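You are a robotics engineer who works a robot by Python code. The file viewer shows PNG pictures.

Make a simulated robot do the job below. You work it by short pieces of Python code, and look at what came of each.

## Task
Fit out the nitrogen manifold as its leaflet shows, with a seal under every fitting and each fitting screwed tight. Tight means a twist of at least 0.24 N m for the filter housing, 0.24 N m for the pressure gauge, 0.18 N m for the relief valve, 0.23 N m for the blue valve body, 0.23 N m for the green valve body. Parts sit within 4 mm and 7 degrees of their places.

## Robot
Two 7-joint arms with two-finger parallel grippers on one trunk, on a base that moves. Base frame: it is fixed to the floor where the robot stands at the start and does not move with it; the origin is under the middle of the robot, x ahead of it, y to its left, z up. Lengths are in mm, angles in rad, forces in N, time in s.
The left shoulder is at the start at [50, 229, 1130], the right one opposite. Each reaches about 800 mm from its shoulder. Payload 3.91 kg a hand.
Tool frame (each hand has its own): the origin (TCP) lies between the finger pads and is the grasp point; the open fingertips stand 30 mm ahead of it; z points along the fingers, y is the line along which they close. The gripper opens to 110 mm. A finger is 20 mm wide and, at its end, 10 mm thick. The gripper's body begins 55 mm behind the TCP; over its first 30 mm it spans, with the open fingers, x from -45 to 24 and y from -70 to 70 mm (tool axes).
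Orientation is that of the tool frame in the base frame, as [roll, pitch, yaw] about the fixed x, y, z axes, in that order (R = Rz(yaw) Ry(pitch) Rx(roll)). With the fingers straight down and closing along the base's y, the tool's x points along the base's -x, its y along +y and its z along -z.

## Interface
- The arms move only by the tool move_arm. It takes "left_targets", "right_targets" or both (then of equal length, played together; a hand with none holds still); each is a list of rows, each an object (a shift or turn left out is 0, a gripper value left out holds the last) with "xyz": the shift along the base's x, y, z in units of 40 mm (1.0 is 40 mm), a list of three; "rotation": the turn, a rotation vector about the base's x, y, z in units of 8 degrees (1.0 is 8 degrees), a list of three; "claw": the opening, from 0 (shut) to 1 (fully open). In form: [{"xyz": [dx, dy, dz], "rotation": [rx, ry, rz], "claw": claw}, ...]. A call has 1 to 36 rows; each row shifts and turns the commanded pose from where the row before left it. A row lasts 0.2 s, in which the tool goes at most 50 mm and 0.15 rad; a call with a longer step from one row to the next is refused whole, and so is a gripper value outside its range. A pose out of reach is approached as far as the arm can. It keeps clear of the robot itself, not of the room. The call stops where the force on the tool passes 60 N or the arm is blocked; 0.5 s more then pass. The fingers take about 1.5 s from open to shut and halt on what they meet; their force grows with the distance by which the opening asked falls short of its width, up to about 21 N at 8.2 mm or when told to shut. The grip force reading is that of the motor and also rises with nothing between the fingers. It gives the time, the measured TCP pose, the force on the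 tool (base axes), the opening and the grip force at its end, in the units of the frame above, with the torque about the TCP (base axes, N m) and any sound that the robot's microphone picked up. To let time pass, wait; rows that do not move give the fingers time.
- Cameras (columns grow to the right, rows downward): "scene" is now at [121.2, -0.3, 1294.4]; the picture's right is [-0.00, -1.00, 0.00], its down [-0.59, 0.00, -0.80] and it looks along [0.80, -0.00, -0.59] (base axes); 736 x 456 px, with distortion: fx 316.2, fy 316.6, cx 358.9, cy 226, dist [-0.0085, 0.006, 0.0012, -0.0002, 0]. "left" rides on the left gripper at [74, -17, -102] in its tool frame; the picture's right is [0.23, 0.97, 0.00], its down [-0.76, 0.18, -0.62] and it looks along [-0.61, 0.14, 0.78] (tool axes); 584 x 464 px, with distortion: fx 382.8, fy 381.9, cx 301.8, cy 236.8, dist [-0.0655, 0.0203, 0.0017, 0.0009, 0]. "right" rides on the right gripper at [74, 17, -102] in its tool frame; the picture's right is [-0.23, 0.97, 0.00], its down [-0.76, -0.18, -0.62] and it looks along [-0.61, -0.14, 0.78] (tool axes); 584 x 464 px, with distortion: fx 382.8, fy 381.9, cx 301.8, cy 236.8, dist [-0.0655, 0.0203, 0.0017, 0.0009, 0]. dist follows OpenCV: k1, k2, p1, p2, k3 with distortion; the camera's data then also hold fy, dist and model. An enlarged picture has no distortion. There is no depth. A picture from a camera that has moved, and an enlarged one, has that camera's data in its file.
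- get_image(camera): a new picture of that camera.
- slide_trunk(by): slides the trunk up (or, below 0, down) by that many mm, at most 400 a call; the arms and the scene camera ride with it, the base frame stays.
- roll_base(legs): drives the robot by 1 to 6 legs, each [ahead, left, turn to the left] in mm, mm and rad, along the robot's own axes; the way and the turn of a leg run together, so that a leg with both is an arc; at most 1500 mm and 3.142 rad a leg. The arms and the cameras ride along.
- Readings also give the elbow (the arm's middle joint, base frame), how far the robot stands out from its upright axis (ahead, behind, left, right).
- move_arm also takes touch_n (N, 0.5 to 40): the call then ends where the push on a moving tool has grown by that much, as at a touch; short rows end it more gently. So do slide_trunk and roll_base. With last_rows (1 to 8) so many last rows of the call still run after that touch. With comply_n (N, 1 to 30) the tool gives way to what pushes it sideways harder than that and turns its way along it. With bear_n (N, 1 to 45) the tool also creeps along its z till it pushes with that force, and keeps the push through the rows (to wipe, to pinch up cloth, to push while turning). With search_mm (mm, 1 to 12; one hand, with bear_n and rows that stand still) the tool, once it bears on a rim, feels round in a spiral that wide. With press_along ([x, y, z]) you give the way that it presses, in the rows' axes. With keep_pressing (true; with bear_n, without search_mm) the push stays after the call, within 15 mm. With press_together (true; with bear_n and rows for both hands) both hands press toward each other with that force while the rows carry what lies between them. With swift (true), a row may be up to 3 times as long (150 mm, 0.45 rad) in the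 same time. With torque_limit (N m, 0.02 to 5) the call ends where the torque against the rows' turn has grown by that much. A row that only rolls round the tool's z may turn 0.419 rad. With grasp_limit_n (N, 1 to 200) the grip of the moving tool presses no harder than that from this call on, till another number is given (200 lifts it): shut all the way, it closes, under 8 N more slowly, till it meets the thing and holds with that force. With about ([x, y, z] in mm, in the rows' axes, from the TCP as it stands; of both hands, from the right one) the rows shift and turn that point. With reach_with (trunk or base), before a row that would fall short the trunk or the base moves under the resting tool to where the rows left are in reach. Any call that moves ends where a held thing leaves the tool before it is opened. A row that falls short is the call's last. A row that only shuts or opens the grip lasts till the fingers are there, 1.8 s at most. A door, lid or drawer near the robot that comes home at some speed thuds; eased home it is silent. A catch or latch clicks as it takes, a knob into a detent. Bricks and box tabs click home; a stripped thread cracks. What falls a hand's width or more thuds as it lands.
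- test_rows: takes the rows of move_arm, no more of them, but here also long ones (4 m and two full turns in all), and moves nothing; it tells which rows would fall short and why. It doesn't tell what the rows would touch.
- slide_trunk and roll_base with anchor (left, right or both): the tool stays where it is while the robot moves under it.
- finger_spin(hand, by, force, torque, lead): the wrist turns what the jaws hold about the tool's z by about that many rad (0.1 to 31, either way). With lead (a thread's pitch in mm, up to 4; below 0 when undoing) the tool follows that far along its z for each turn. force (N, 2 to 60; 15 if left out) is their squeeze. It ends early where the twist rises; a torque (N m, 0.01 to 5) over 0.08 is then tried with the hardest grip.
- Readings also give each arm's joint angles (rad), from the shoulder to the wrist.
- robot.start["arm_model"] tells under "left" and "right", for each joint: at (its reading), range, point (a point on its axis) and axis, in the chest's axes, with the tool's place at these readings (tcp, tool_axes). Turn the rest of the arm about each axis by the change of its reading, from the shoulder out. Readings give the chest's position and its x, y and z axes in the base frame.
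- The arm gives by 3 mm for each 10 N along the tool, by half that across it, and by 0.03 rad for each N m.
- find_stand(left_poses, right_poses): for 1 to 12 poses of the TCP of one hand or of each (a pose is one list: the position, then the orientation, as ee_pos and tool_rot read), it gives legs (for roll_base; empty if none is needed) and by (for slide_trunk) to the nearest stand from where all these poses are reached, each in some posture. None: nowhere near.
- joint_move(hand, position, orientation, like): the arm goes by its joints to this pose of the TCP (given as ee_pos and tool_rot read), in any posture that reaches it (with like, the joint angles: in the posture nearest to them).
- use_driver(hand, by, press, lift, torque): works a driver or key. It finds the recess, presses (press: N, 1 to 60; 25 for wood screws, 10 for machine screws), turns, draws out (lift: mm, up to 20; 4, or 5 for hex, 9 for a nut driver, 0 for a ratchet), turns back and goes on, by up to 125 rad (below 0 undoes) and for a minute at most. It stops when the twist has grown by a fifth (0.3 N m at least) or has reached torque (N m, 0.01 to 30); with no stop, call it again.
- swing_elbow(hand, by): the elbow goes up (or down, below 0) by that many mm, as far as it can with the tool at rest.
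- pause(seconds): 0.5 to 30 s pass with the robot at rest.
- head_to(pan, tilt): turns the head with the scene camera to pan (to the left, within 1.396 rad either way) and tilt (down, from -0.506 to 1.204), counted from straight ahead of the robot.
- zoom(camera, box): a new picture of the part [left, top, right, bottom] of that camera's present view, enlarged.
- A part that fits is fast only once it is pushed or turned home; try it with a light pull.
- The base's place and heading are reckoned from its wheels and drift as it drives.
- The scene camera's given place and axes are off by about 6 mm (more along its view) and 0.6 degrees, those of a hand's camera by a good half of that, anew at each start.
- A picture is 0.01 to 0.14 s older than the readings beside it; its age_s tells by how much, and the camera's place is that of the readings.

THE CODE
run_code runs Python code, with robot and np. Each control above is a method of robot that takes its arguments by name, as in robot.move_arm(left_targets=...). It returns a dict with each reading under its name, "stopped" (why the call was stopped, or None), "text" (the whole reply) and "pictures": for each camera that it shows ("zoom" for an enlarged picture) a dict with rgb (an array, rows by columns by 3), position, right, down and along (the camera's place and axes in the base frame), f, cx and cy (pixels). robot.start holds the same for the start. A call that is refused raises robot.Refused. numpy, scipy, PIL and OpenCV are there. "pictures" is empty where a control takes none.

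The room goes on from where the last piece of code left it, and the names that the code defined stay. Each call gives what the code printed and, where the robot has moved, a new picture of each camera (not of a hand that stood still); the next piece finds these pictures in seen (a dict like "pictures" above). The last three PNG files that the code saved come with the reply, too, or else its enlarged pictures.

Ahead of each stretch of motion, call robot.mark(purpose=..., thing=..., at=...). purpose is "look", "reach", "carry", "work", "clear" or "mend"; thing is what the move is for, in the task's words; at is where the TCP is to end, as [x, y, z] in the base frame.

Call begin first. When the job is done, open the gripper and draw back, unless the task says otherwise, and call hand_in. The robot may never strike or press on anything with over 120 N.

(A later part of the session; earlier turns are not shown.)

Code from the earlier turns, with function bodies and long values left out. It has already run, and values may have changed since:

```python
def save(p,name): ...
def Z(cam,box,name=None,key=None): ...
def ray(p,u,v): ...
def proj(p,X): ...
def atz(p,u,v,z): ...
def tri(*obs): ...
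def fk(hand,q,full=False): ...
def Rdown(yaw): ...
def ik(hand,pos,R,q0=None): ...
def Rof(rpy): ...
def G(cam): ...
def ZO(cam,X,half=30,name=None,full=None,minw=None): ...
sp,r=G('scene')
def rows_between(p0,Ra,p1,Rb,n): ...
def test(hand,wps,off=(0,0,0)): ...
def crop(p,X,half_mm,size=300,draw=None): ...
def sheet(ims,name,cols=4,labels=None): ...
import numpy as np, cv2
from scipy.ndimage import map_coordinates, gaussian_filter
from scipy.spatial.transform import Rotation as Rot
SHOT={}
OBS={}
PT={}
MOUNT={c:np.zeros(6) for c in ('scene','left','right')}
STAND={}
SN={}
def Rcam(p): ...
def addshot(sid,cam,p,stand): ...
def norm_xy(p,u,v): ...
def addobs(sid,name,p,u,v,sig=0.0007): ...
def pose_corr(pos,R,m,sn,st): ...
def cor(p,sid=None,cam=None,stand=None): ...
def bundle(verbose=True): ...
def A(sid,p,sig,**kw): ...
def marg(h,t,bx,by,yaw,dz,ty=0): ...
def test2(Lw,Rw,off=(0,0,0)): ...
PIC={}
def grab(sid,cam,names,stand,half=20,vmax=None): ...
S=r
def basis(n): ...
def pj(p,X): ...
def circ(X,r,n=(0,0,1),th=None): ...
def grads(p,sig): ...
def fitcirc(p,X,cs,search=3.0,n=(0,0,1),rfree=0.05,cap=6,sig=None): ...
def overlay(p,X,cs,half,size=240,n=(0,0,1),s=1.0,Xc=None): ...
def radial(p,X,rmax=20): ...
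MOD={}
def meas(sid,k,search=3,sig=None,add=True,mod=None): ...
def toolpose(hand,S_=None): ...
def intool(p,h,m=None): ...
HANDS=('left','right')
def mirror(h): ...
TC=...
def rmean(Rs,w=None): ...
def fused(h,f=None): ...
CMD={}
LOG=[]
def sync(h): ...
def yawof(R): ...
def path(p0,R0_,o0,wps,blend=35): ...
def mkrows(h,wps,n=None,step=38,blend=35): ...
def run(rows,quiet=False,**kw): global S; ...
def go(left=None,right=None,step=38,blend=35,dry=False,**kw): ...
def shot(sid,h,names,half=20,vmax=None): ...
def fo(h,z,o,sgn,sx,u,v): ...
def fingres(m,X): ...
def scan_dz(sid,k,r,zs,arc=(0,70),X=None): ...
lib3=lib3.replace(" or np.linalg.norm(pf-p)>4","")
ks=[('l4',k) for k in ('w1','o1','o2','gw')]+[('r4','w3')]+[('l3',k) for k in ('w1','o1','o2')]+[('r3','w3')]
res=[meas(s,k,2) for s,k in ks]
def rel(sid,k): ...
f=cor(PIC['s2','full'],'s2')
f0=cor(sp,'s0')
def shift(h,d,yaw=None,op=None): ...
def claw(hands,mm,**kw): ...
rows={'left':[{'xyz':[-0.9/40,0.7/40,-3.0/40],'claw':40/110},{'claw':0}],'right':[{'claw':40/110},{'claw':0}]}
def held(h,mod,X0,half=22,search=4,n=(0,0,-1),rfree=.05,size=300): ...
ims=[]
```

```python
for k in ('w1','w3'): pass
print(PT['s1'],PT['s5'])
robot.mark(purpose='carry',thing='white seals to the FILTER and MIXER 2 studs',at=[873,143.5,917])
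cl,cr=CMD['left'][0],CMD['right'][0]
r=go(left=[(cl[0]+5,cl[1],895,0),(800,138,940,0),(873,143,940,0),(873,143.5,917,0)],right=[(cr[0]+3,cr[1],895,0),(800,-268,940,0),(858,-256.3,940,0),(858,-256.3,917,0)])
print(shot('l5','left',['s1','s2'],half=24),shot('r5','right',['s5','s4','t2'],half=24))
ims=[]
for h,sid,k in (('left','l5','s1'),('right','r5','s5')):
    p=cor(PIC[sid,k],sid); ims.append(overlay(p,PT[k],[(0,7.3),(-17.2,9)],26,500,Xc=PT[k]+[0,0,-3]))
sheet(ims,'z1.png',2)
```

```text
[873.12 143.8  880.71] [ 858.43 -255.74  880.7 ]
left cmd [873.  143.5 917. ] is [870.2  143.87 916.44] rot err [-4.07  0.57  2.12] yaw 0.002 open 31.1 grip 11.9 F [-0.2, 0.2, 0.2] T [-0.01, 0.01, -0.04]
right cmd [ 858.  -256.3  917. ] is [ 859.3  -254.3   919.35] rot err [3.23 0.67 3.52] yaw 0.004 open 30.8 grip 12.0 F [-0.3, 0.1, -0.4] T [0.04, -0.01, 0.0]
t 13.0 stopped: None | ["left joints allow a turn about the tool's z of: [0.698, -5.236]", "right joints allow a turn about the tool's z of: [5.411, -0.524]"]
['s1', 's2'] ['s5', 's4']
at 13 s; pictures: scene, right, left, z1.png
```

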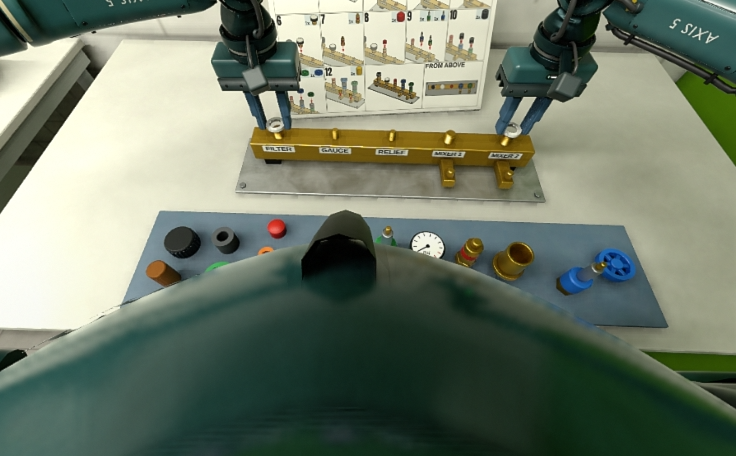

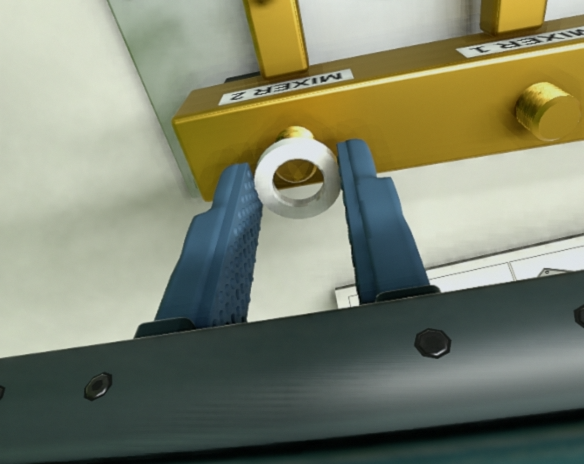

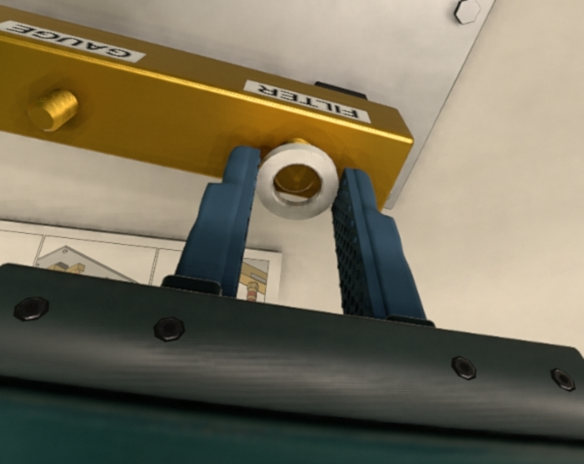

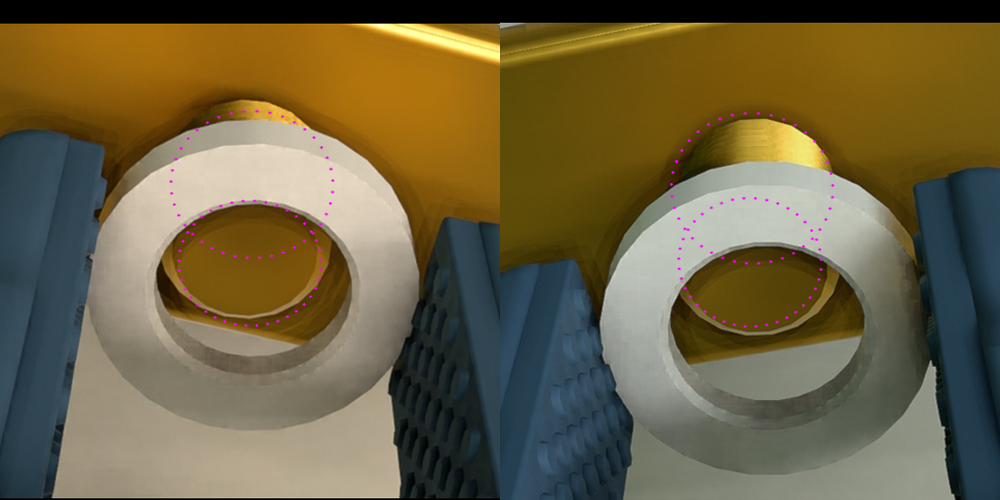

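```python
def m_part(sid,k,mod,search=2.5,half=20,size=300,sig=None,add=True,rfree=.004):
    p=cor(PIC[sid,k],sid); X,s,sc=fitcirc(p,PT[k],mod,search,rfree=rfree); d=(X-p['position'])@p['along']
    if add: u,v=pj(p,X); addobs(sid,k,p,u,v,sig or max(0.00035,0.1/d))
    return overlay(p,X,mod,half,size,s=s)
PARTL=[(0,7.3,(180,70)),(-17.2,9,(0,42))]
ims=[m_part('l5','s1',PARTL),m_part('r5','s5',PARTL),m_part('l5','s2',MOD['s2']+[(-17.2,6,(0,70))]),m_part('r5','s4',MOD['s4']+[(-17.2,9,(0,70))])]
bundle()
def rel(sid,k,X=None):
    """point in the tool frame of that shot: along the measured ray, at the fitted height"""
    h=SHOT[sid]['cam']; pos,R=pose_corr(SHOT[sid]['position'],SHOT[sid]['R'],MOUNT[h],SN[sid],STAND.get(SHOT[sid]['stand']))
    c=R.T@((PT[k] if X is None else X)-pos)
    if X is None and (sid,k) in OBS:
        d=R@np.r_[OBS[sid,k][0],1]; c=R.T@(d*(PT[k][2]-pos[2])/d[2])
    pt,Rt=pose_corr(*TC[h],MOUNT[h],np.zeros(6),None); return pt+Rt@c
def toolR(sid):
    return Rot.from_rotvec(SN[sid][3:]).as_matrix()@SHOT[sid]['tool'][1]
D={}
for h,sid,k,w in (('left','l5','s1','w1'),('right','r5','s5','w3')):
    Xs,X,s,im,z=held(h,MOD[w],[-.5,0,25.5]); ims.append(im); st=rel(sid,k); D[h]=toolR(sid)@(st-Xs); print(h,'seal',Xs,X,s,'stud',st,'base delta',D[h],PT[k],SN[sid]*[1,1,1,1e3,1e3,1e3])
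sheet(ims,'z1.png',3)
```

```text
cost 73.6 nobs 135 rms 0.37 worst [(('l1', 'el'), 1.4), (('s2', 'm2'), 1.4), (('r5', 's5'), 1.4), (('r2', 'm2'), 1.3), (('r1', 'm2'), 1.2)]
scene [ 3.11 -2.47 -5.82] [-0.15  0.35 -0.41] sd [0.69 0.87 0.67] [0.09 0.07 0.06]
left [ 1.56 -0.36 -0.39] [-0.11  0.    0.26] sd [0.24 0.3  0.51] [0.08 0.08 0.05]
right [ 1.74 -0.52  8.05] [-0.27 -0.09  0.12] sd [0.24 0.31 0.49] [0.09 0.09 0.05]
stand {0: array([ 1.99,  3.04, -4.08]), 1: array([-0.22,  0.79, -0.7 ])}
left seal [-0.87  0.02 26.14] [-0.5  -0.06 25.51] 0.9951254048151648 stud [-2.27 -0.66 36.53] base delta [  1.41  -0.71 -10.39] [872.94 143.79 880.4 ] [ 0.41  0.61  0.44  0.41 -0.51  0.32]
right seal [-0.93 -0.08 26.01] [-0.59  0.   25.43] 0.9951832807267909 stud [-0.5  -1.06 39.06] base delta [ -0.44  -0.93 -13.06] [ 858.84 -255.7   880.33] [-0.69 -0.4   0.09  0.41  0.48 -1.27]
at 13 s; pictures: z1.png
```

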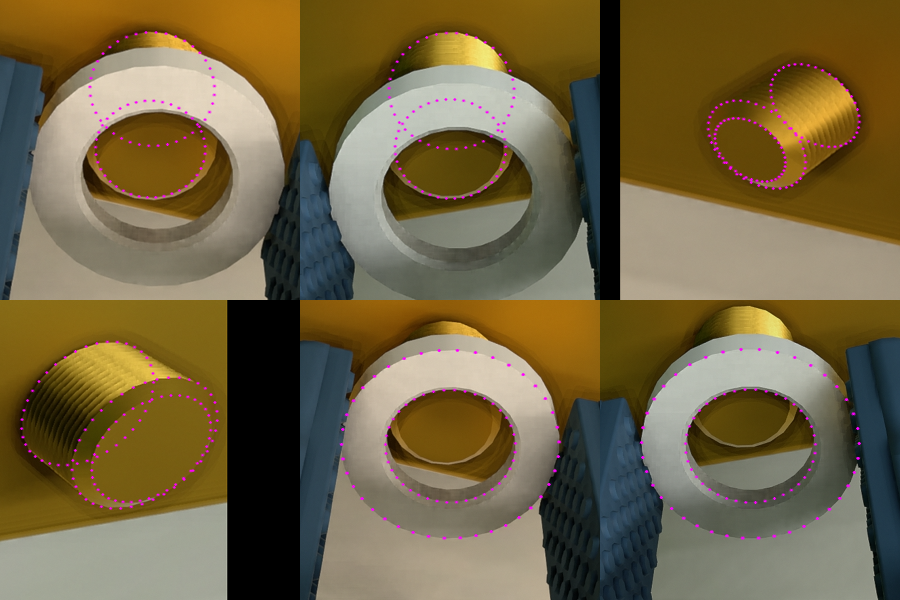

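```python
def lin(ds): return [{'xyz':(np.array(d,float)/40).tolist()} for d in ds]
robot.mark(purpose='carry',thing='white seals onto the FILTER and MIXER 2 studs',at=[872,143.5,894])
r=run({'left':lin([(1.55,-.7,-2),(0,0,-2.4)]+[(0,0,-4.5)]*4),'right':lin([(-.3,-.95,-3),(0,0,-4)]+[(0,0,-4.5)]*4)},touch_n=5)
ims=[]
for h,w in (('left','w1'),('right','w3')):
    Xs,X,s,im,z=held(h,MOD[w],[-.5,0,25.5],size=450); ims.append(im); print(Xs)
sheet(ims,'z1.png',2)
```

```text
left cmd [874.55 142.8  894.6 ] is [873.19 143.64 902.4 ] rot err [-3.46  0.53  3.26] yaw 0.003 open 31.0 grip 11.8 F [0.3, -0.1, -0.2] T [0.01, 0.0, -0.02]
right cmd [ 857.7  -257.25  892.  ] is [ 858.61 -256.67  900.79] rot err [3.22 2.25 3.21] yaw 0.003 open 30.8 grip 12.2 F [0.2, 1.3, 1.0] T [0.0, 0.01, -0.03]
t 14.8 stopped: stopped in row 6 (left hand): the force on the tool changed by as much as was asked; the commanded pose now lies on the row's line, as far along as the tool got | ["left joints allow a turn about the tool's z of: [0.698, -5.061]", "right joints allow a turn about the tool's z of: [5.411, -0.524]", "stopped in row 6 (left hand): the force on the tool changed by as much as was asked; the commanded pose now lies on the row's line, as far along as the tool got"]
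[-0.78  0.26 26.95]
[-0.9  -0.07 25.94]
at 15 s; pictures: scene, right, left, z1.png
```

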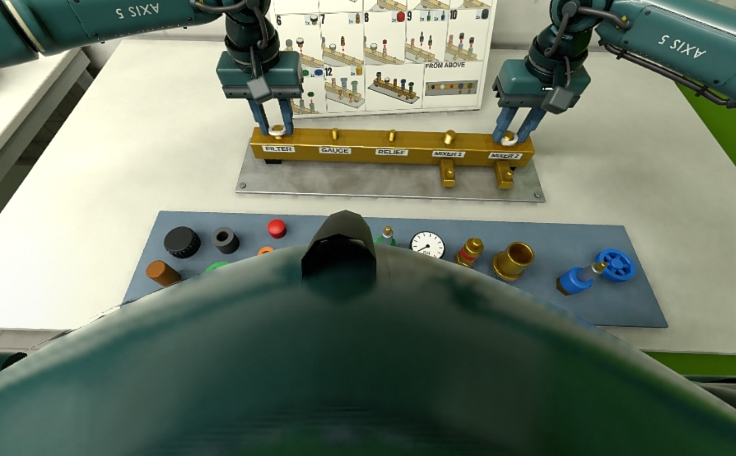

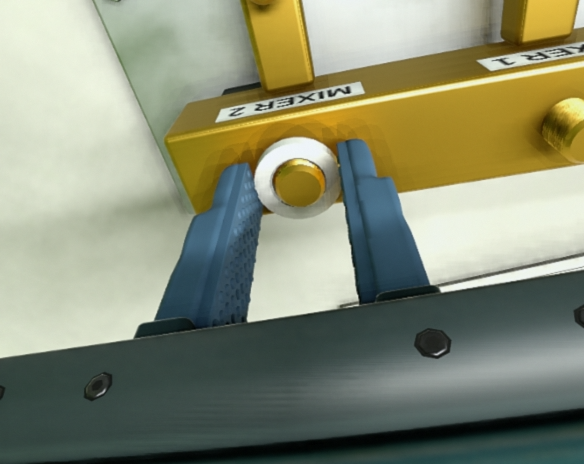

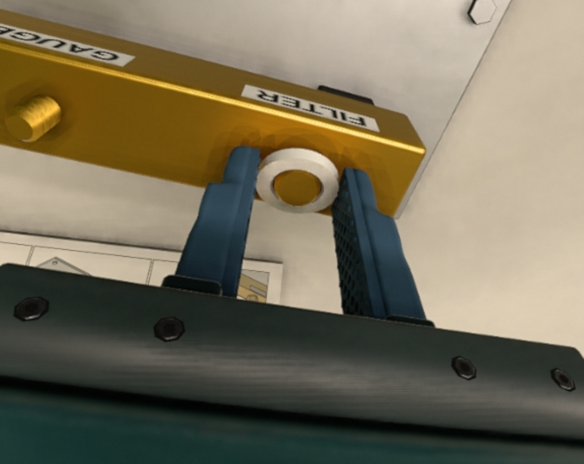

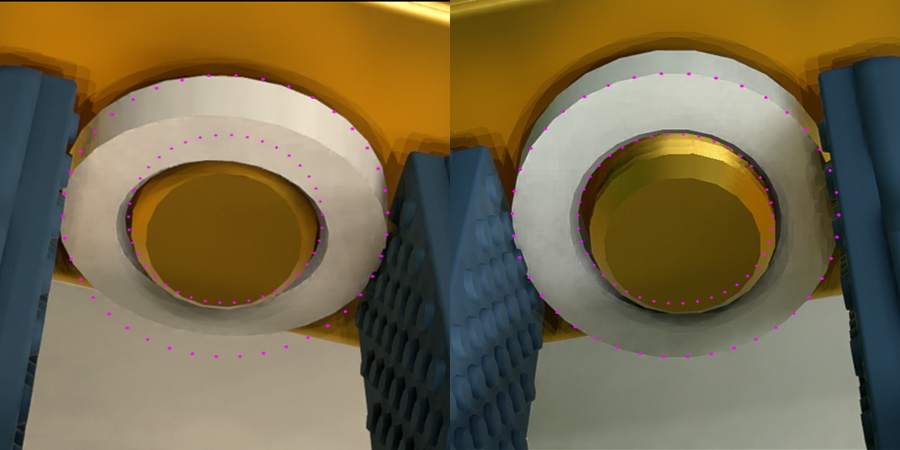

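```python
def heldtilt(h,mod,X0,angs,half=22):
    f,_=G(h); ft=intool(f,h); z=intool(ZO(h,np.array(X0,float),half,full=ft),h); best=[]
    for a in angs:
        n=np.array([-np.sin(a),0,-np.cos(a)]); X,s,sc=fitcirc(z,X0,mod,3,n=n,rfree=.004); best.append((sc,a,X,n))
    sc,a,X,n=max(best,key=lambda b:b[0]); return a,X,n,z
a,X,n,z=heldtilt('left',[(0,16)],[-1,0,26],np.radians(np.arange(10,32,2.)))
print(np.degrees(a),X, 'mid',X-n*2.5); ims=[overlay(z,X,[(0,16),(-5,16)],22,450,n=n)]
for h,sid,k in (('left','l6','s1'),('right','r6','s5')):
    shot(sid,h,[k,'s2' if h=='left' else 's4']); ims.append(m_part(sid,k,[(0,7.3)],size=450,half=22))
ims.append(m_part('l6','s2',MOD['s2']+[(-17.2,6,(0,70))],size=450))
bundle(False)
print(rel('l6','s1'),rel('r6','s5'),SN['l6'],SN['r6'])
sheet(ims,'z1.png',2)
for l in LOG: print(l[0],l[1],l[4]-l[2],l[6],l[7])
```

```text
16.0 [ 1.35 -0.25 27.88] mid [ 2.04 -0.25 30.28]
Traceback (most recent call last):
  File "code34", line 10, in <module>
    ims.append(m_part('l6','s2',MOD['s2']+[(-17.2,6,(0,70))],size=450))
               ~~~~~~^^^^^^^^^^^^^^^^^^^^^^^^^^^^^^^^^^^^^^^^^^^^^^^^^
  File "code32", line 2, in m_part
    p=cor(PIC[sid,k],sid); X,s,sc=fitcirc(p,PT[k],mod,search,rfree=rfree); d=(X-p['position'])@p['along']
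          ~~~^^^^^^^
KeyError: ('l6', 's2')
at 15 s; pictures: 349_zoom.png, 351_zoom.png, 353_zoom.png
```

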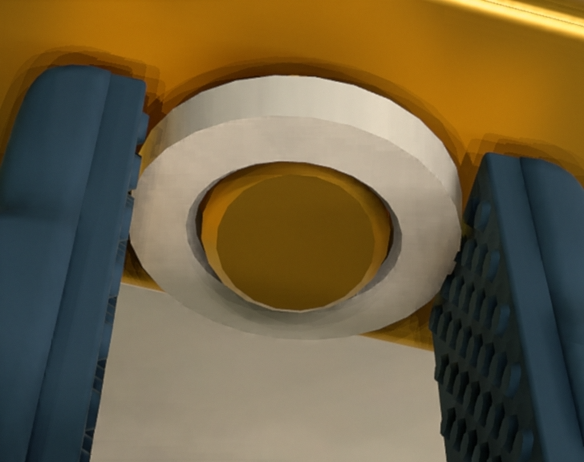

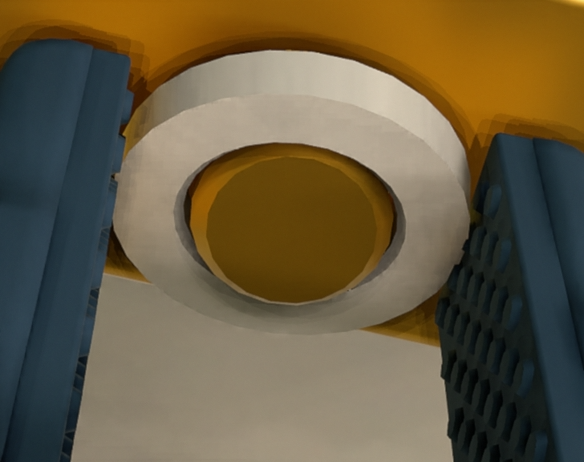

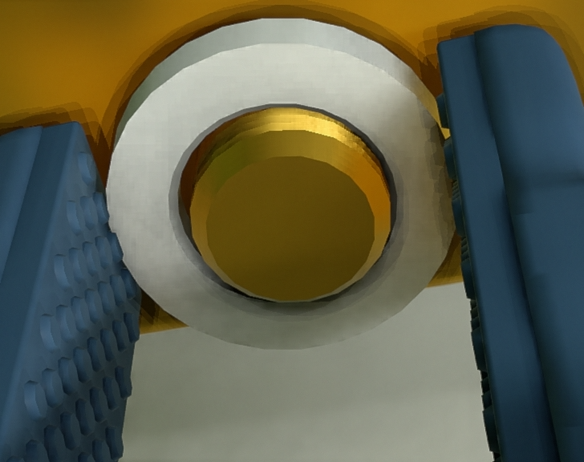

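```python
bundle(False)
print(rel('l6','s1'),rel('r6','s5'),SN['l6'],SN['r6'])
a,X,n,z=heldtilt('left',[(0,16),(-5,16,(0,70)),(0,10.2)],[-.8,0,25.5],np.radians(np.arange(10,32,1.)))
print(np.degrees(a),X, 'mid',X-n*2.5); ims.append(overlay(z,X,[(0,16),(-5,16),(0,10.2)],22,450,n=n))
sheet(ims,'z1.png',2)
for l in LOG: print(l[0],l[1],l[4]-l[2],l[6],l[7])
```

```text
[ 0.27 -0.11 22.03] [-0.2   0.85 20.47] [ 0.01  0.22  0.03  0.   -0.    0.  ] [ 0.03  0.02  0.01  0.   -0.    0.  ]
17.0 [-1.01  0.   25.33] mid [-0.28  0.   27.73]
left 7.4 [-1.55  4.81 -1.1 ] [ 1.56  0.68 -1.77  2.5  -1.74  1.45 -1.31] [ 358.    12.  1129.1]
right 7.4 [-0.99  1.92  0.3 ] [ 1.35  1.39 -1.45  2.35 -1.67  1.52 -2.19] [ 358.    12.  1129.1]
left 8.9 [ 1.52 -3.18  3.29] [ 1.45  0.64 -1.9   2.42 -1.94  1.4  -1.31] [ 357.5   11.8 1129.7]
right 8.9 [ 0.79  1.08 -0.63] [ 1.23  1.35 -1.6   2.28 -1.86  1.35 -2.19] [ 357.5   11.8 1129.7]
left 10.4 [-0.47  1.88  0.88] [ 1.44  0.64 -1.9   2.42 -1.95  1.39 -1.3 ] [ 357.4   11.8 1129.6]
right 10.4 [ 0.13  0.54 -1.09] [ 1.23  1.35 -1.6   2.28 -1.86  1.34 -2.19] [ 357.4   11.8 1129.6]
left 13.0 [-2.8   0.37 -0.56] [ 1.59  0.54 -1.68  1.5  -1.55  1.47 -2.17] [ 355.6   12.3 1135.5]
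right 13.0 [1.3  2.   2.35] [ 1.42  0.85 -1.43  1.59 -1.67  1.59 -2.42] [ 355.6   12.3 1135.5]
left 14.8 [-1.36  0.84  7.8 ] [ 1.56  0.53 -1.69  1.48 -1.57  1.44 -2.18] [ 355.7   12.3 1135.4]
right 14.8 [0.91 0.58 8.79] [ 1.38  0.85 -1.44  1.58 -1.69  1.56 -2.43] [ 355.7   12.3 1135.4]
at 15 s; pictures: z1.png
```

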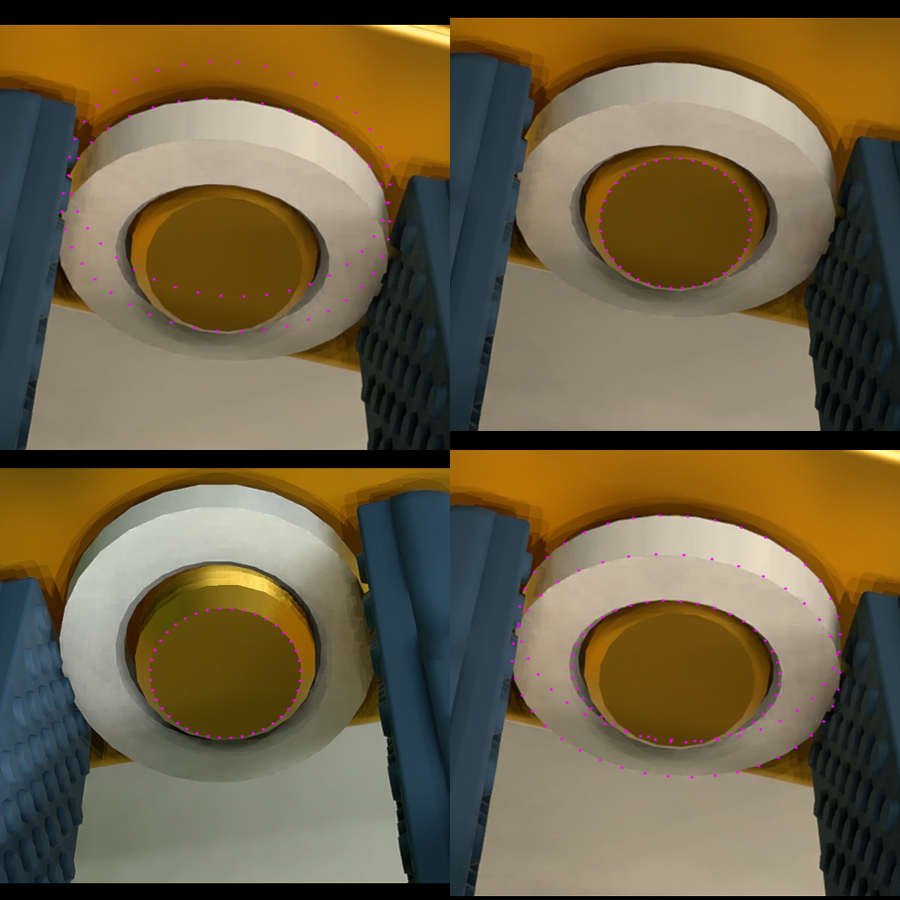

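```python
robot.mark(purpose='carry',thing='white seals onto the FILTER and MIXER 2 studs',at=[872.7,143.6,894])
r=run({'left':lin([(-.5,0,-2.1)]+[(0,0,-2.1)]*3),'right':lin([(-.3,.4,-1.6)]+[(0,0,-1.6)]*3)},touch_n=7)
ims=[]
for h,w in (('left','w1'),('right','w3')):
    Xs,X,s,im,z=held(h,MOD[w],[-.5,0,25.5],size=450); ims.append(im); print(Xs)
sheet(ims,'z1.png',2)
```

```text
left cmd [872.69 143.64 894.  ] is [873.1  144.93 894.7 ] rot err [-0.46  0.04 -1.17] yaw 0.002 open 31.0 grip 11.9 F [-1.1, 0.4, 1.0] T [0.03, 0.0, 0.0]
right cmd [ 858.31 -256.27  894.39] is [ 858.15 -256.21  894.28] rot err [ 2.13 -1.63  0.05] yaw 0.003 open 30.8 grip 12.3 F [1.0, 1.9, -0.3] T [0.05, -0.02, 0.0]
t 15.9 stopped: None | ["left joints allow a turn about the tool's z of: [0.698, -5.061]", "right joints allow a turn about the tool's z of: [5.411, -0.524]"]
[ 1.34 -0.38 24.5 ]
[-0.9  -0.07 25.91]
at 16 s; pictures: scene, right, left, z1.png
```

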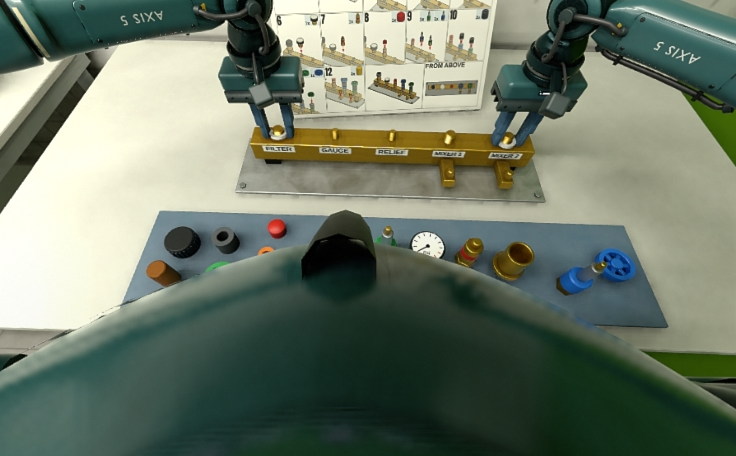

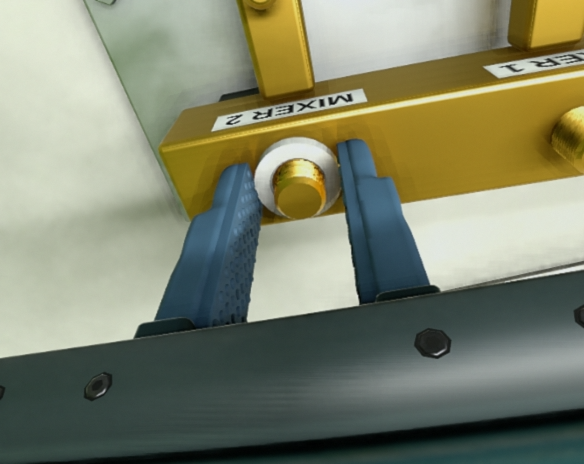

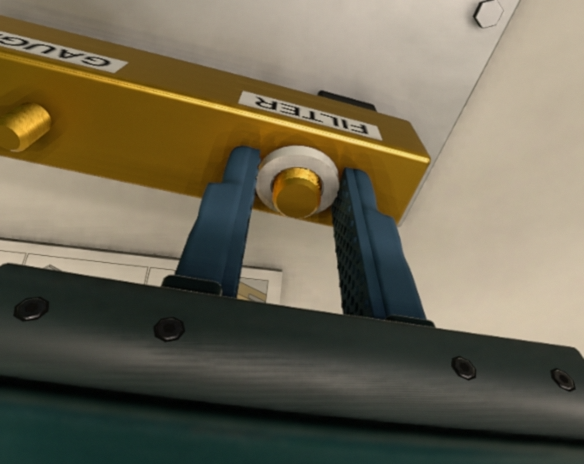

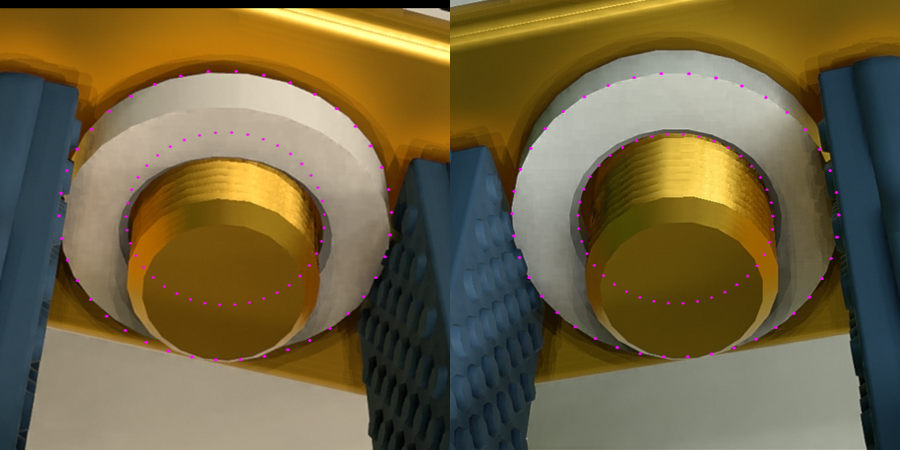

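```python
robot.mark(purpose='clear',thing='white seals',at=[873,144,894])
r=claw(HANDS,40,quiet=True)
for k in ('w1','w3'):
    for key in [q for q in OBS if q[1]==k]: pass
robot.mark(purpose='reach',thing='orange seal',at=[658.5,112,870])
cl,cr=CMD['left'][0],CMD['right'][0]; o=PT['o1']
r=go(left=[(cl[0],cl[1],938,0,40),(720,120,925,0.5,39),(o[0],o[1],905,0.7,39),(o[0],o[1],868,0.7,39)],right=[(cr[0],cr[1],945,0,42),(740,-175,975,0,46)])
a=ZO('scene',PT['s1'],20,full=cor(G('scene')[0],cam='scene')); b=ZO('scene',PT['s5'],20,full=cor(G('scene')[0],cam='scene'))
print(shot('l7','left',['o1','o2','red']))
res=[meas('l7',k,3) for k in ('o1','o2')]
bundle(False); print(PT['o1'],rel('l7','o1'),SN['l7'],[q[1] for q in res])
sheet([crop(cor(a),PT['s1']-[0,0,8],30,400),crop(cor(b),PT['s5']-[0,0,8],30,400)],'z1.png',2)
```

```text
left cmd [658.3  111.46 868.  ] is [660.98 110.04 867.94] rot err [-0.93 -0.79  2.03] yaw 0.702 open 39.9 grip 0.0 F [-0.2, 0.6, -0.2] T [0.04, 0.05, 0.01]
right cmd [ 740. -175.  975.] is [ 739.08 -172.96  975.61] rot err [-6.51 -6.87 -7.43] yaw -0.007 open 45.2 grip 0.0 F [0.6, -0.7, -0.4] T [0.04, 0.01, 0.01]
t 18.9 stopped: None | ["left joints allow a turn about the tool's z of: [2.269, -3.84]", "right joints allow a turn about the tool's z of: [4.887, -1.047]"]
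['o1', 'o2', 'red']
[658.63 111.47 813.23] [ 0.26  1.64 54.93] [-0.95  0.32  0.22  0.    0.    0.  ] [('l7', 'o1', np.float64(0.99), np.float64(1.8)), ('l7', 'o2', np.float64(0.99), np.float64(1.38))]
at 19 s; pictures: scene, right, left, z1.png
```

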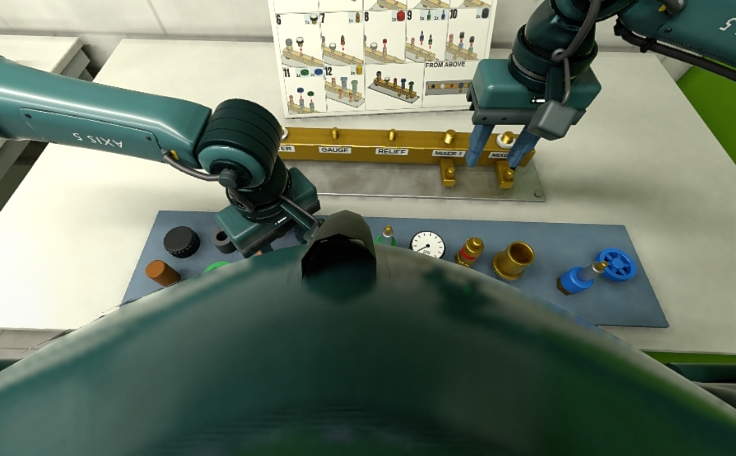

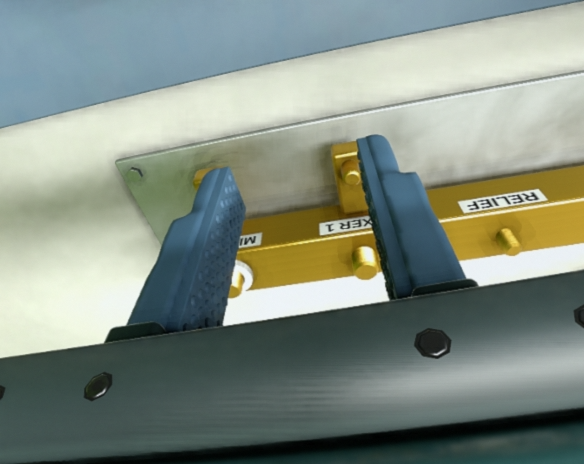

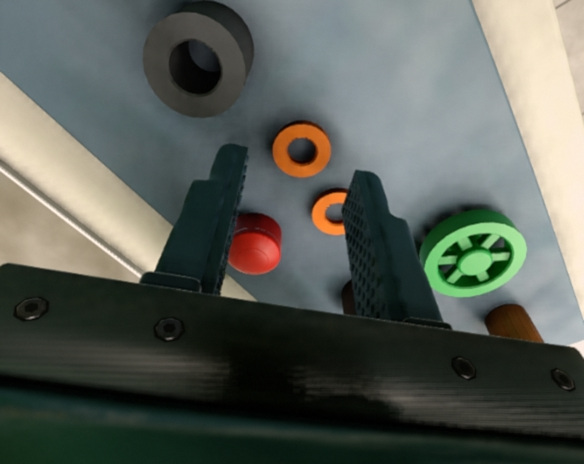

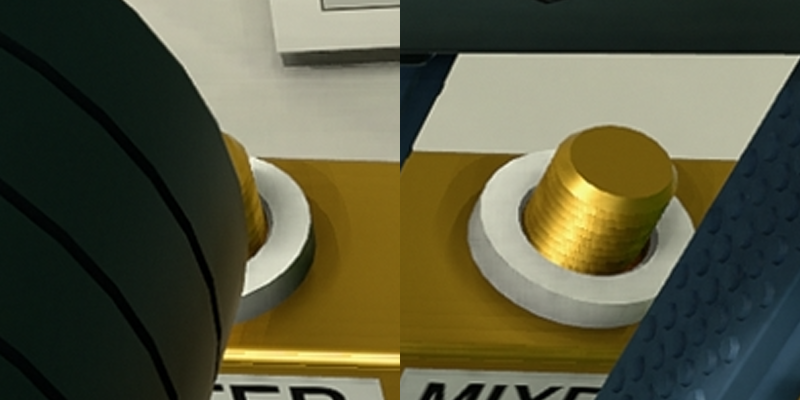

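```python
def descend(h,sid,X_tool,want,gain=0.7,n=None,op=None):
    d=toolR(sid)@(np.array(X_tool)-np.array(want,float)); d[:2]*=gain
    n=n or max(2,int(np.ceil(abs(d[2])/14))+1); w=np.minimum(np.minimum(np.arange(1,n+1)+.3,np.arange(n,0,-1)-.3),2.2); w=w/w.sum()
    wl=np.zeros(n); wl[:max(1,n//2)]=1; wl/=wl.sum()
    return lin([(d[0]*a,d[1]*a,d[2]*b) for a,b in zip(wl,w)])
robot.mark(purpose='reach',thing='orange seal',at=[658.6,111.5,839])
r=run({'left':descend('left','l7',rel('l7','o1'),[0,0,25.6])+[{'claw':0}]},grasp_limit_n=15)
Xs,X,s,im,z=held('left',MOD['o1'],[0,0,25.5],half=18,size=450); print(Xs,X,s); sheet([im],'z1.png',1)
```

```text
left cmd [657.42 112.21 838.67] is [658.49 111.9  838.48] rot err [-0.31  0.57  0.84] yaw 0.701 open 25.4 grip 13.5 F [-0.4, -0.6, -0.2] T [-0.02, 0.01, 0.02]
t 20.9 stopped: None | ["left joints allow a turn about the tool's z of: [2.269, -4.014]"]
[-0.92 -0.01 25.9 ] [-0.48 -0.1  25.15] 0.9940866684081527
at 21 s; pictures: scene, left, z1.png
```

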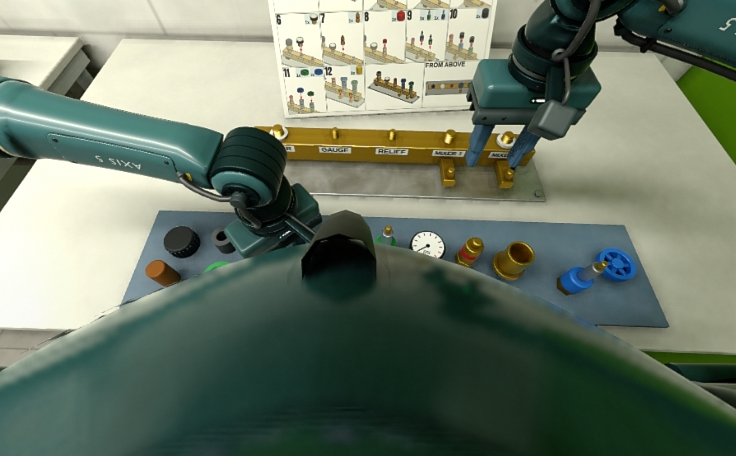

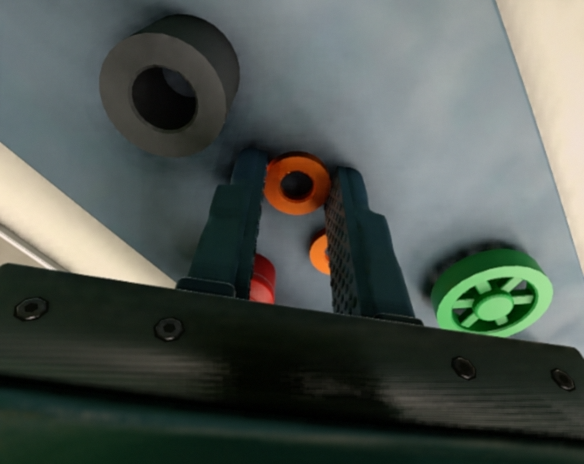

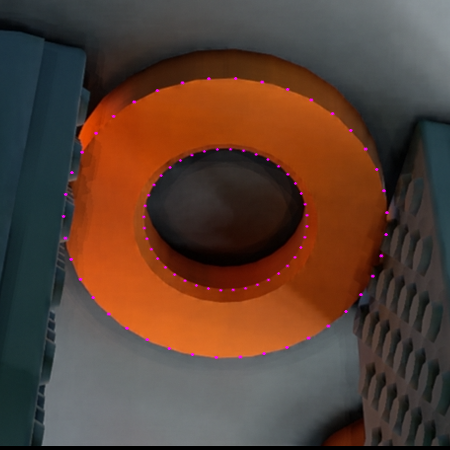

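```python
robot.mark(purpose='carry',thing='orange seal to the GAUGE stud',at=[869,43.8,918])
cl=CMD['left'][0]; s=PT['s2']; w=PT['w2']
r=go(left=[(cl[0]+2,cl[1],895,0.7),(800,66,950,0.15),(s[0]-.5,s[1],955,0),(s[0]-.5,s[1],918,0)],right=[(640,-60,965,-0.3,46),(w[0]-2,w[1],950,-0.37,46),(w[0]-1,w[1],872,-0.37,46)],blend=25)
print(shot('l8','left',['s1','s2','s3'],half=20),shot('r8','right',['w2','gv','gauge','sl2','y1']))
PARTS=[(0,4.3,(180,75)),(-17.2,6,(0,55))]
ims=[m_part('l8','s2',PARTS,search=3,size=400),m_part('r8','w2',MOD['w2'],size=400)]
bundle(False)
Xs,X,s,im,z=held('left',MOD['o1'],[-.5,0,25.5],half=20,size=400); ims.append(im); hs=(Xs+X)/2
st=rel('l8','s2'); print('seal',hs,s,'stud',st,'delta',toolR('l8')@(st-hs),'w2',rel('r8','w2'))
sheet(ims,'z1.png',3)
```

```text
left cmd [869.06  43.84 918.  ] is [871.57  43.67 918.89] rot err [ 6.92 -3.41  0.59] yaw 0.001 open 25.5 grip 11.2 F [-0.4, 0.4, 0.0] T [0.01, 0.04, -0.01]
right cmd [612.25 -16.49 872.  ] is [611.92 -16.83 870.67] rot err [-7.27 -1.98 -2.99] yaw -0.373 open 45.2 grip 0.0 F [0.4, 0.1, -0.2] T [0.0, -0.03, 0.0]
t 23.5 stopped: None | ["left joints allow a turn about the tool's z of: [0.873, -5.061]", "right joints allow a turn about the tool's z of: [4.014, -2.094]"]
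['s1', 's2', 's3'] ['w2', 'sl2', 'y1']
seal [-0.84 -0.03 25.82] 0.9938536570605041 stud [ 1.67  0.25 38.29] delta [ -2.47   0.36 -12.47] w2 [-0.98  1.18 57.38]
at 24 s; pictures: scene, right, left, z1.png
```

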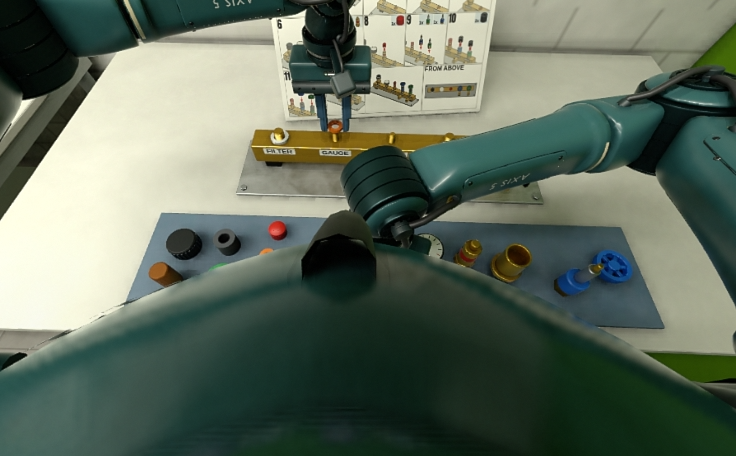

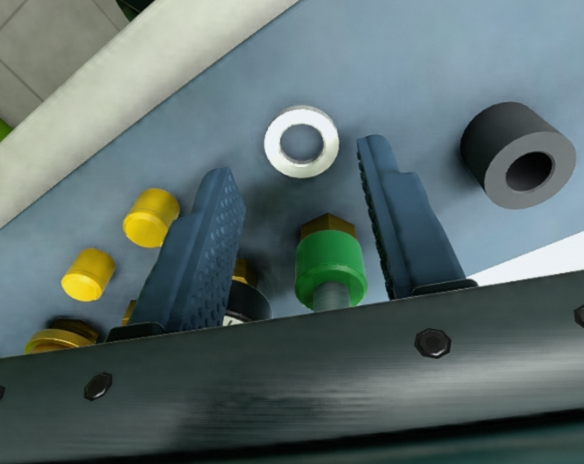

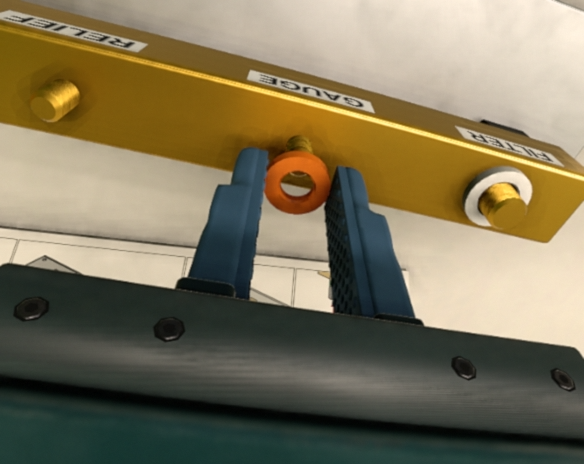

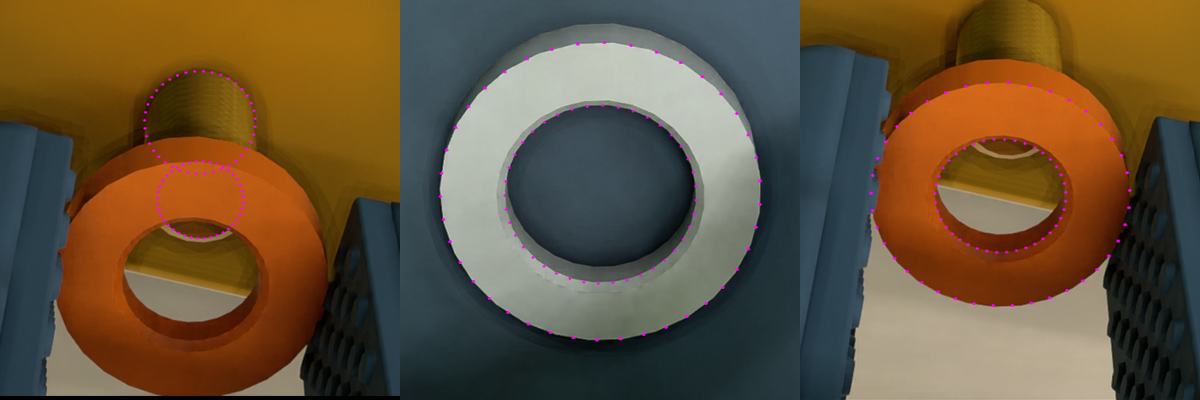

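```python
robot.mark(purpose='reach',thing='white seal for MIXER 1',at=[613,-16.5,839])
rr=descend('right','r8',rel('r8','w2'),[-.5,0,25.6],gain=.6)+[{'claw':0}]
ll=lin([(-.3,.1,-2),(0,0,-1.5),(0,0,-1)]); ll+=[{}]*(len(rr)-len(ll))
ll=[w or {'xyz':[0,0,0]} for w in ll]
r=run({'left':ll,'right':rr},grasp_limit_n=15)
def seal_align(h,sid,stud,k,part):
    shot(sid,h,[stud]); ims=[m_part(sid,stud,part,search=3,size=400)]; bundle(False)
    Xs,X,s,im,z=held(h,MOD[k],[-.5,0,25.5],half=20,size=400); hs=(Xs+X)/2; st=rel(sid,stud); d=toolR(sid)@(st-hs)
    print('seal',hs,round(s,3),'stud',st,'delta',d,'stud world',PT[stud],SN[sid][:3]); return d,ims+[im]
d,ims=seal_align('left','l9','s2','o1',[(0,4.3,(180,85)),(-17.2,6,(0,35))])
Xs,X,s,im,z=held('right',MOD['w2'],[0,0,25.5],size=400); print(Xs,X,s); sheet(ims+[im],'z1.png',3)
```

```text
left cmd [868.76  43.94 913.5 ] is [868.61  43.24 913.47] rot err [ 7.3  -1.57  1.88] yaw 0.002 open 25.5 grip 11.6 F [-0.3, -0.3, -0.2] T [0.0, 0.02, -0.03]
right cmd [612.82 -16.07 840.22] is [612.18 -16.56 838.69] rot err [-8.57 -1.78 -2.01] yaw -0.372 open 30.8 grip 13.8 F [0.5, -0.3, -0.1] T [-0.02, 0.01, -0.01]
t 25.5 stopped: None | ["left joints allow a turn about the tool's z of: [0.873, -5.061]", "right joints allow a turn about the tool's z of: [4.014, -2.269]"]
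seal [-0.85 -0.03 25.83] 0.994 stud [-0.38  0.4  33.38] delta [-0.45  0.49 -7.55] stud world [869.54  43.89 880.36] [ 0.42 -0.    0.23]
[-0.98 -0.15 26.06] [-0.45 -0.02 25.14] 0.9924133487284804
at 26 s; pictures: scene, right, left, z1.png
```

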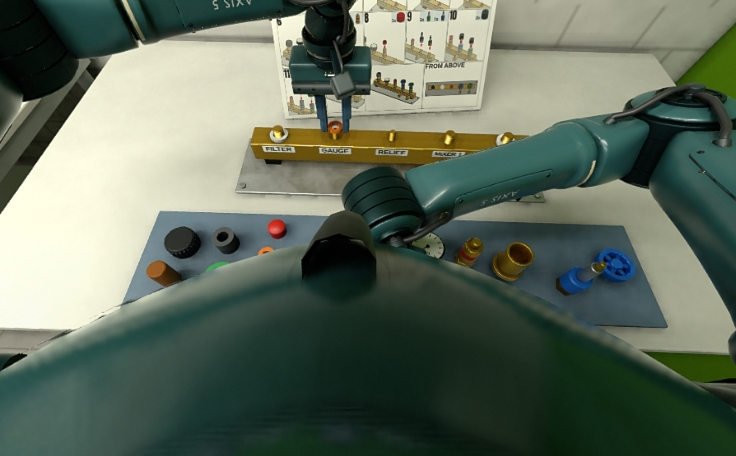

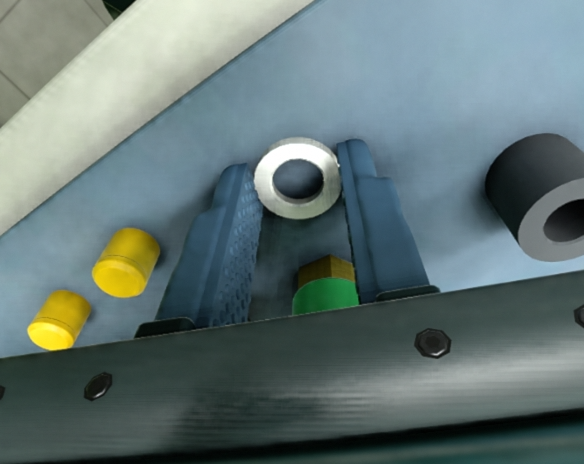

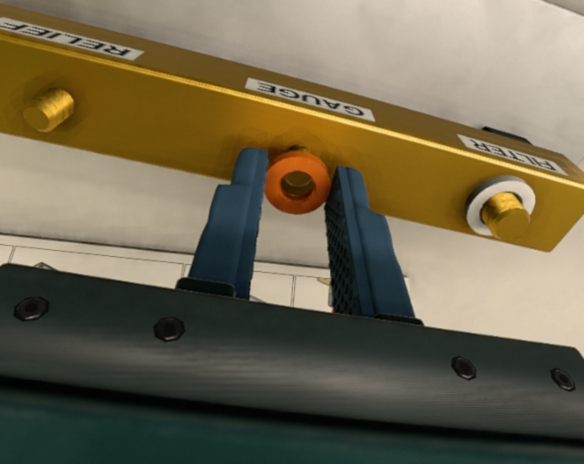

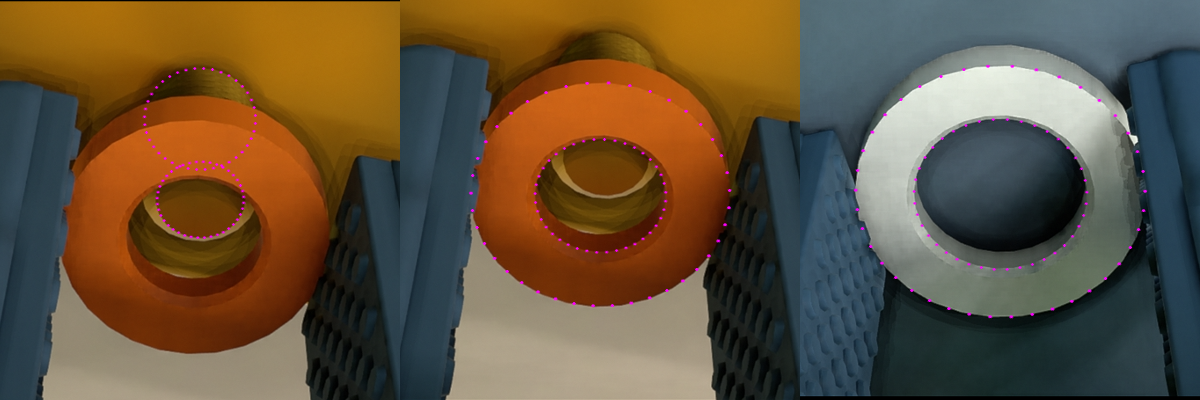

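```python
def seal_down(h,d):
    dz=d[2]-12.2+0.5
    return run({h:lin([(d[0]*.8,d[1]*.8,-1.5)]+[(0,0,(dz+1.5)/4)]*4)},touch_n=6)
robot.mark(purpose='carry',thing='orange seal onto the GAUGE stud',at=[868.5,44.3,894])
r=seal_down('left',d)
Xs,X,s,im,z=held('left',MOD['o1'],[-.5,0,25.5],half=20,size=400); print(Xs); sheet([im],'z1.png',1)
```

```text
left cmd [868.4   44.34 894.25] is [869.24  43.61 894.59] rot err [ 6.62 -2.13  2.09] yaw 0.002 open 25.5 grip 11.6 F [-0.8, 0.9, 0.2] T [0.0, -0.06, -0.03]
t 27.0 stopped: None | ["left joints allow a turn about the tool's z of: [0.873, -5.061]"]
[ 0.86 -0.22 23.5 ]
at 27 s; pictures: scene, left, z1.png
```

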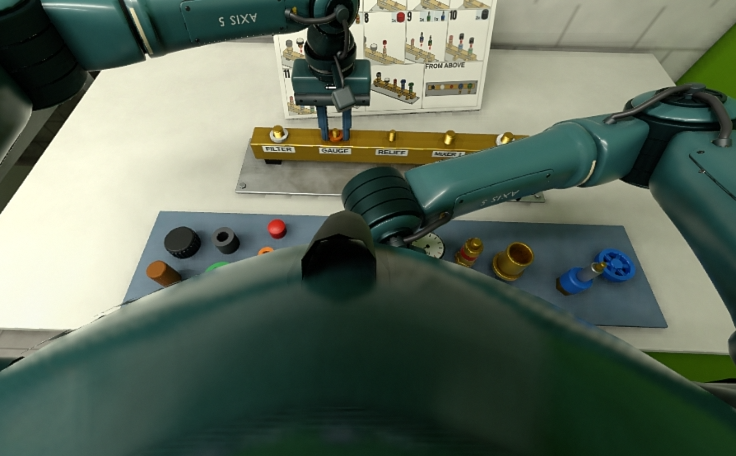

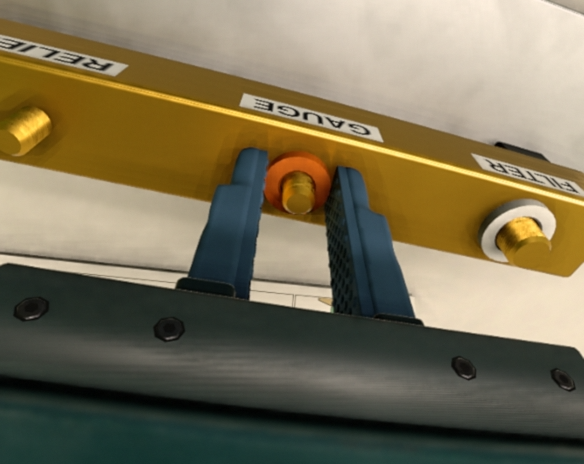

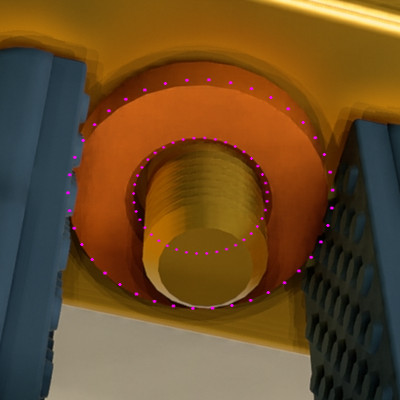

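```python
robot.mark(purpose='clear',thing='orange seal',at=[868.5,44.3,894])
r=claw(['left'],36,quiet=True)
robot.mark(purpose='carry',thing='white seal to the MIXER 1 stud',at=[861.6,-156,915])
cl,cr=CMD['left'][0],CMD['right'][0]; o=PT['o2']; s=PT['s4']
r=go(left=[(cl[0],cl[1],940,0,36),(720,135,930,0,39),(o[0]-.5,o[1],905,0,39),(o[0]-.5,o[1],868,0,39)],right=[(cr[0],cr[1],962,-0.37),(790,-120,960,-0.1),(s[0]-.7,s[1],950,0),(s[0]-.7,s[1],916,0)],blend=25)
print(shot('l10','left',['o2','sl1','gw','red']))
im0=m_part('l10','o2',MOD['o2'],search=4,size=400)
d,ims=seal_align('right','r10','s4','w2',PARTL); print(rel('l10','o2'))
sheet(ims+[im0],'z1.png',3)
```

```text
left cmd [664.32 149.98 868.  ] is [665.85 149.78 866.86] rot err [ 2.55 -2.41  2.59] yaw 0.003 open 39.6 grip 0.1 F [0.1, 0.6, -0.2] T [0.02, 0.0, 0.0]
right cmd [ 861.72 -155.88  916.  ] is [ 860.59 -155.37  916.56] rot err [-1.16 -3.93 -6.91] yaw -0.007 open 30.8 grip 13.5 F [-0.1, 0.1, 0.0] T [0.0, -0.01, -0.01]
t 30.9 stopped: None | ["left joints allow a turn about the tool's z of: [1.396, -4.712]", "right joints allow a turn about the tool's z of: [5.236, -0.698]"]
['o2', 'sl1', 'gw', 'red']
seal [-0.79 -0.07 25.76] 0.994 stud [-2.9  -3.67 35.12] delta [ 2.12 -3.6  -9.36] stud world [ 862.58 -156.28  880.46] [-0.84  2.38 -0.87]
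[ 0.7   0.21 53.35]
at 31 s; pictures: scene, right, left, z1.png
```

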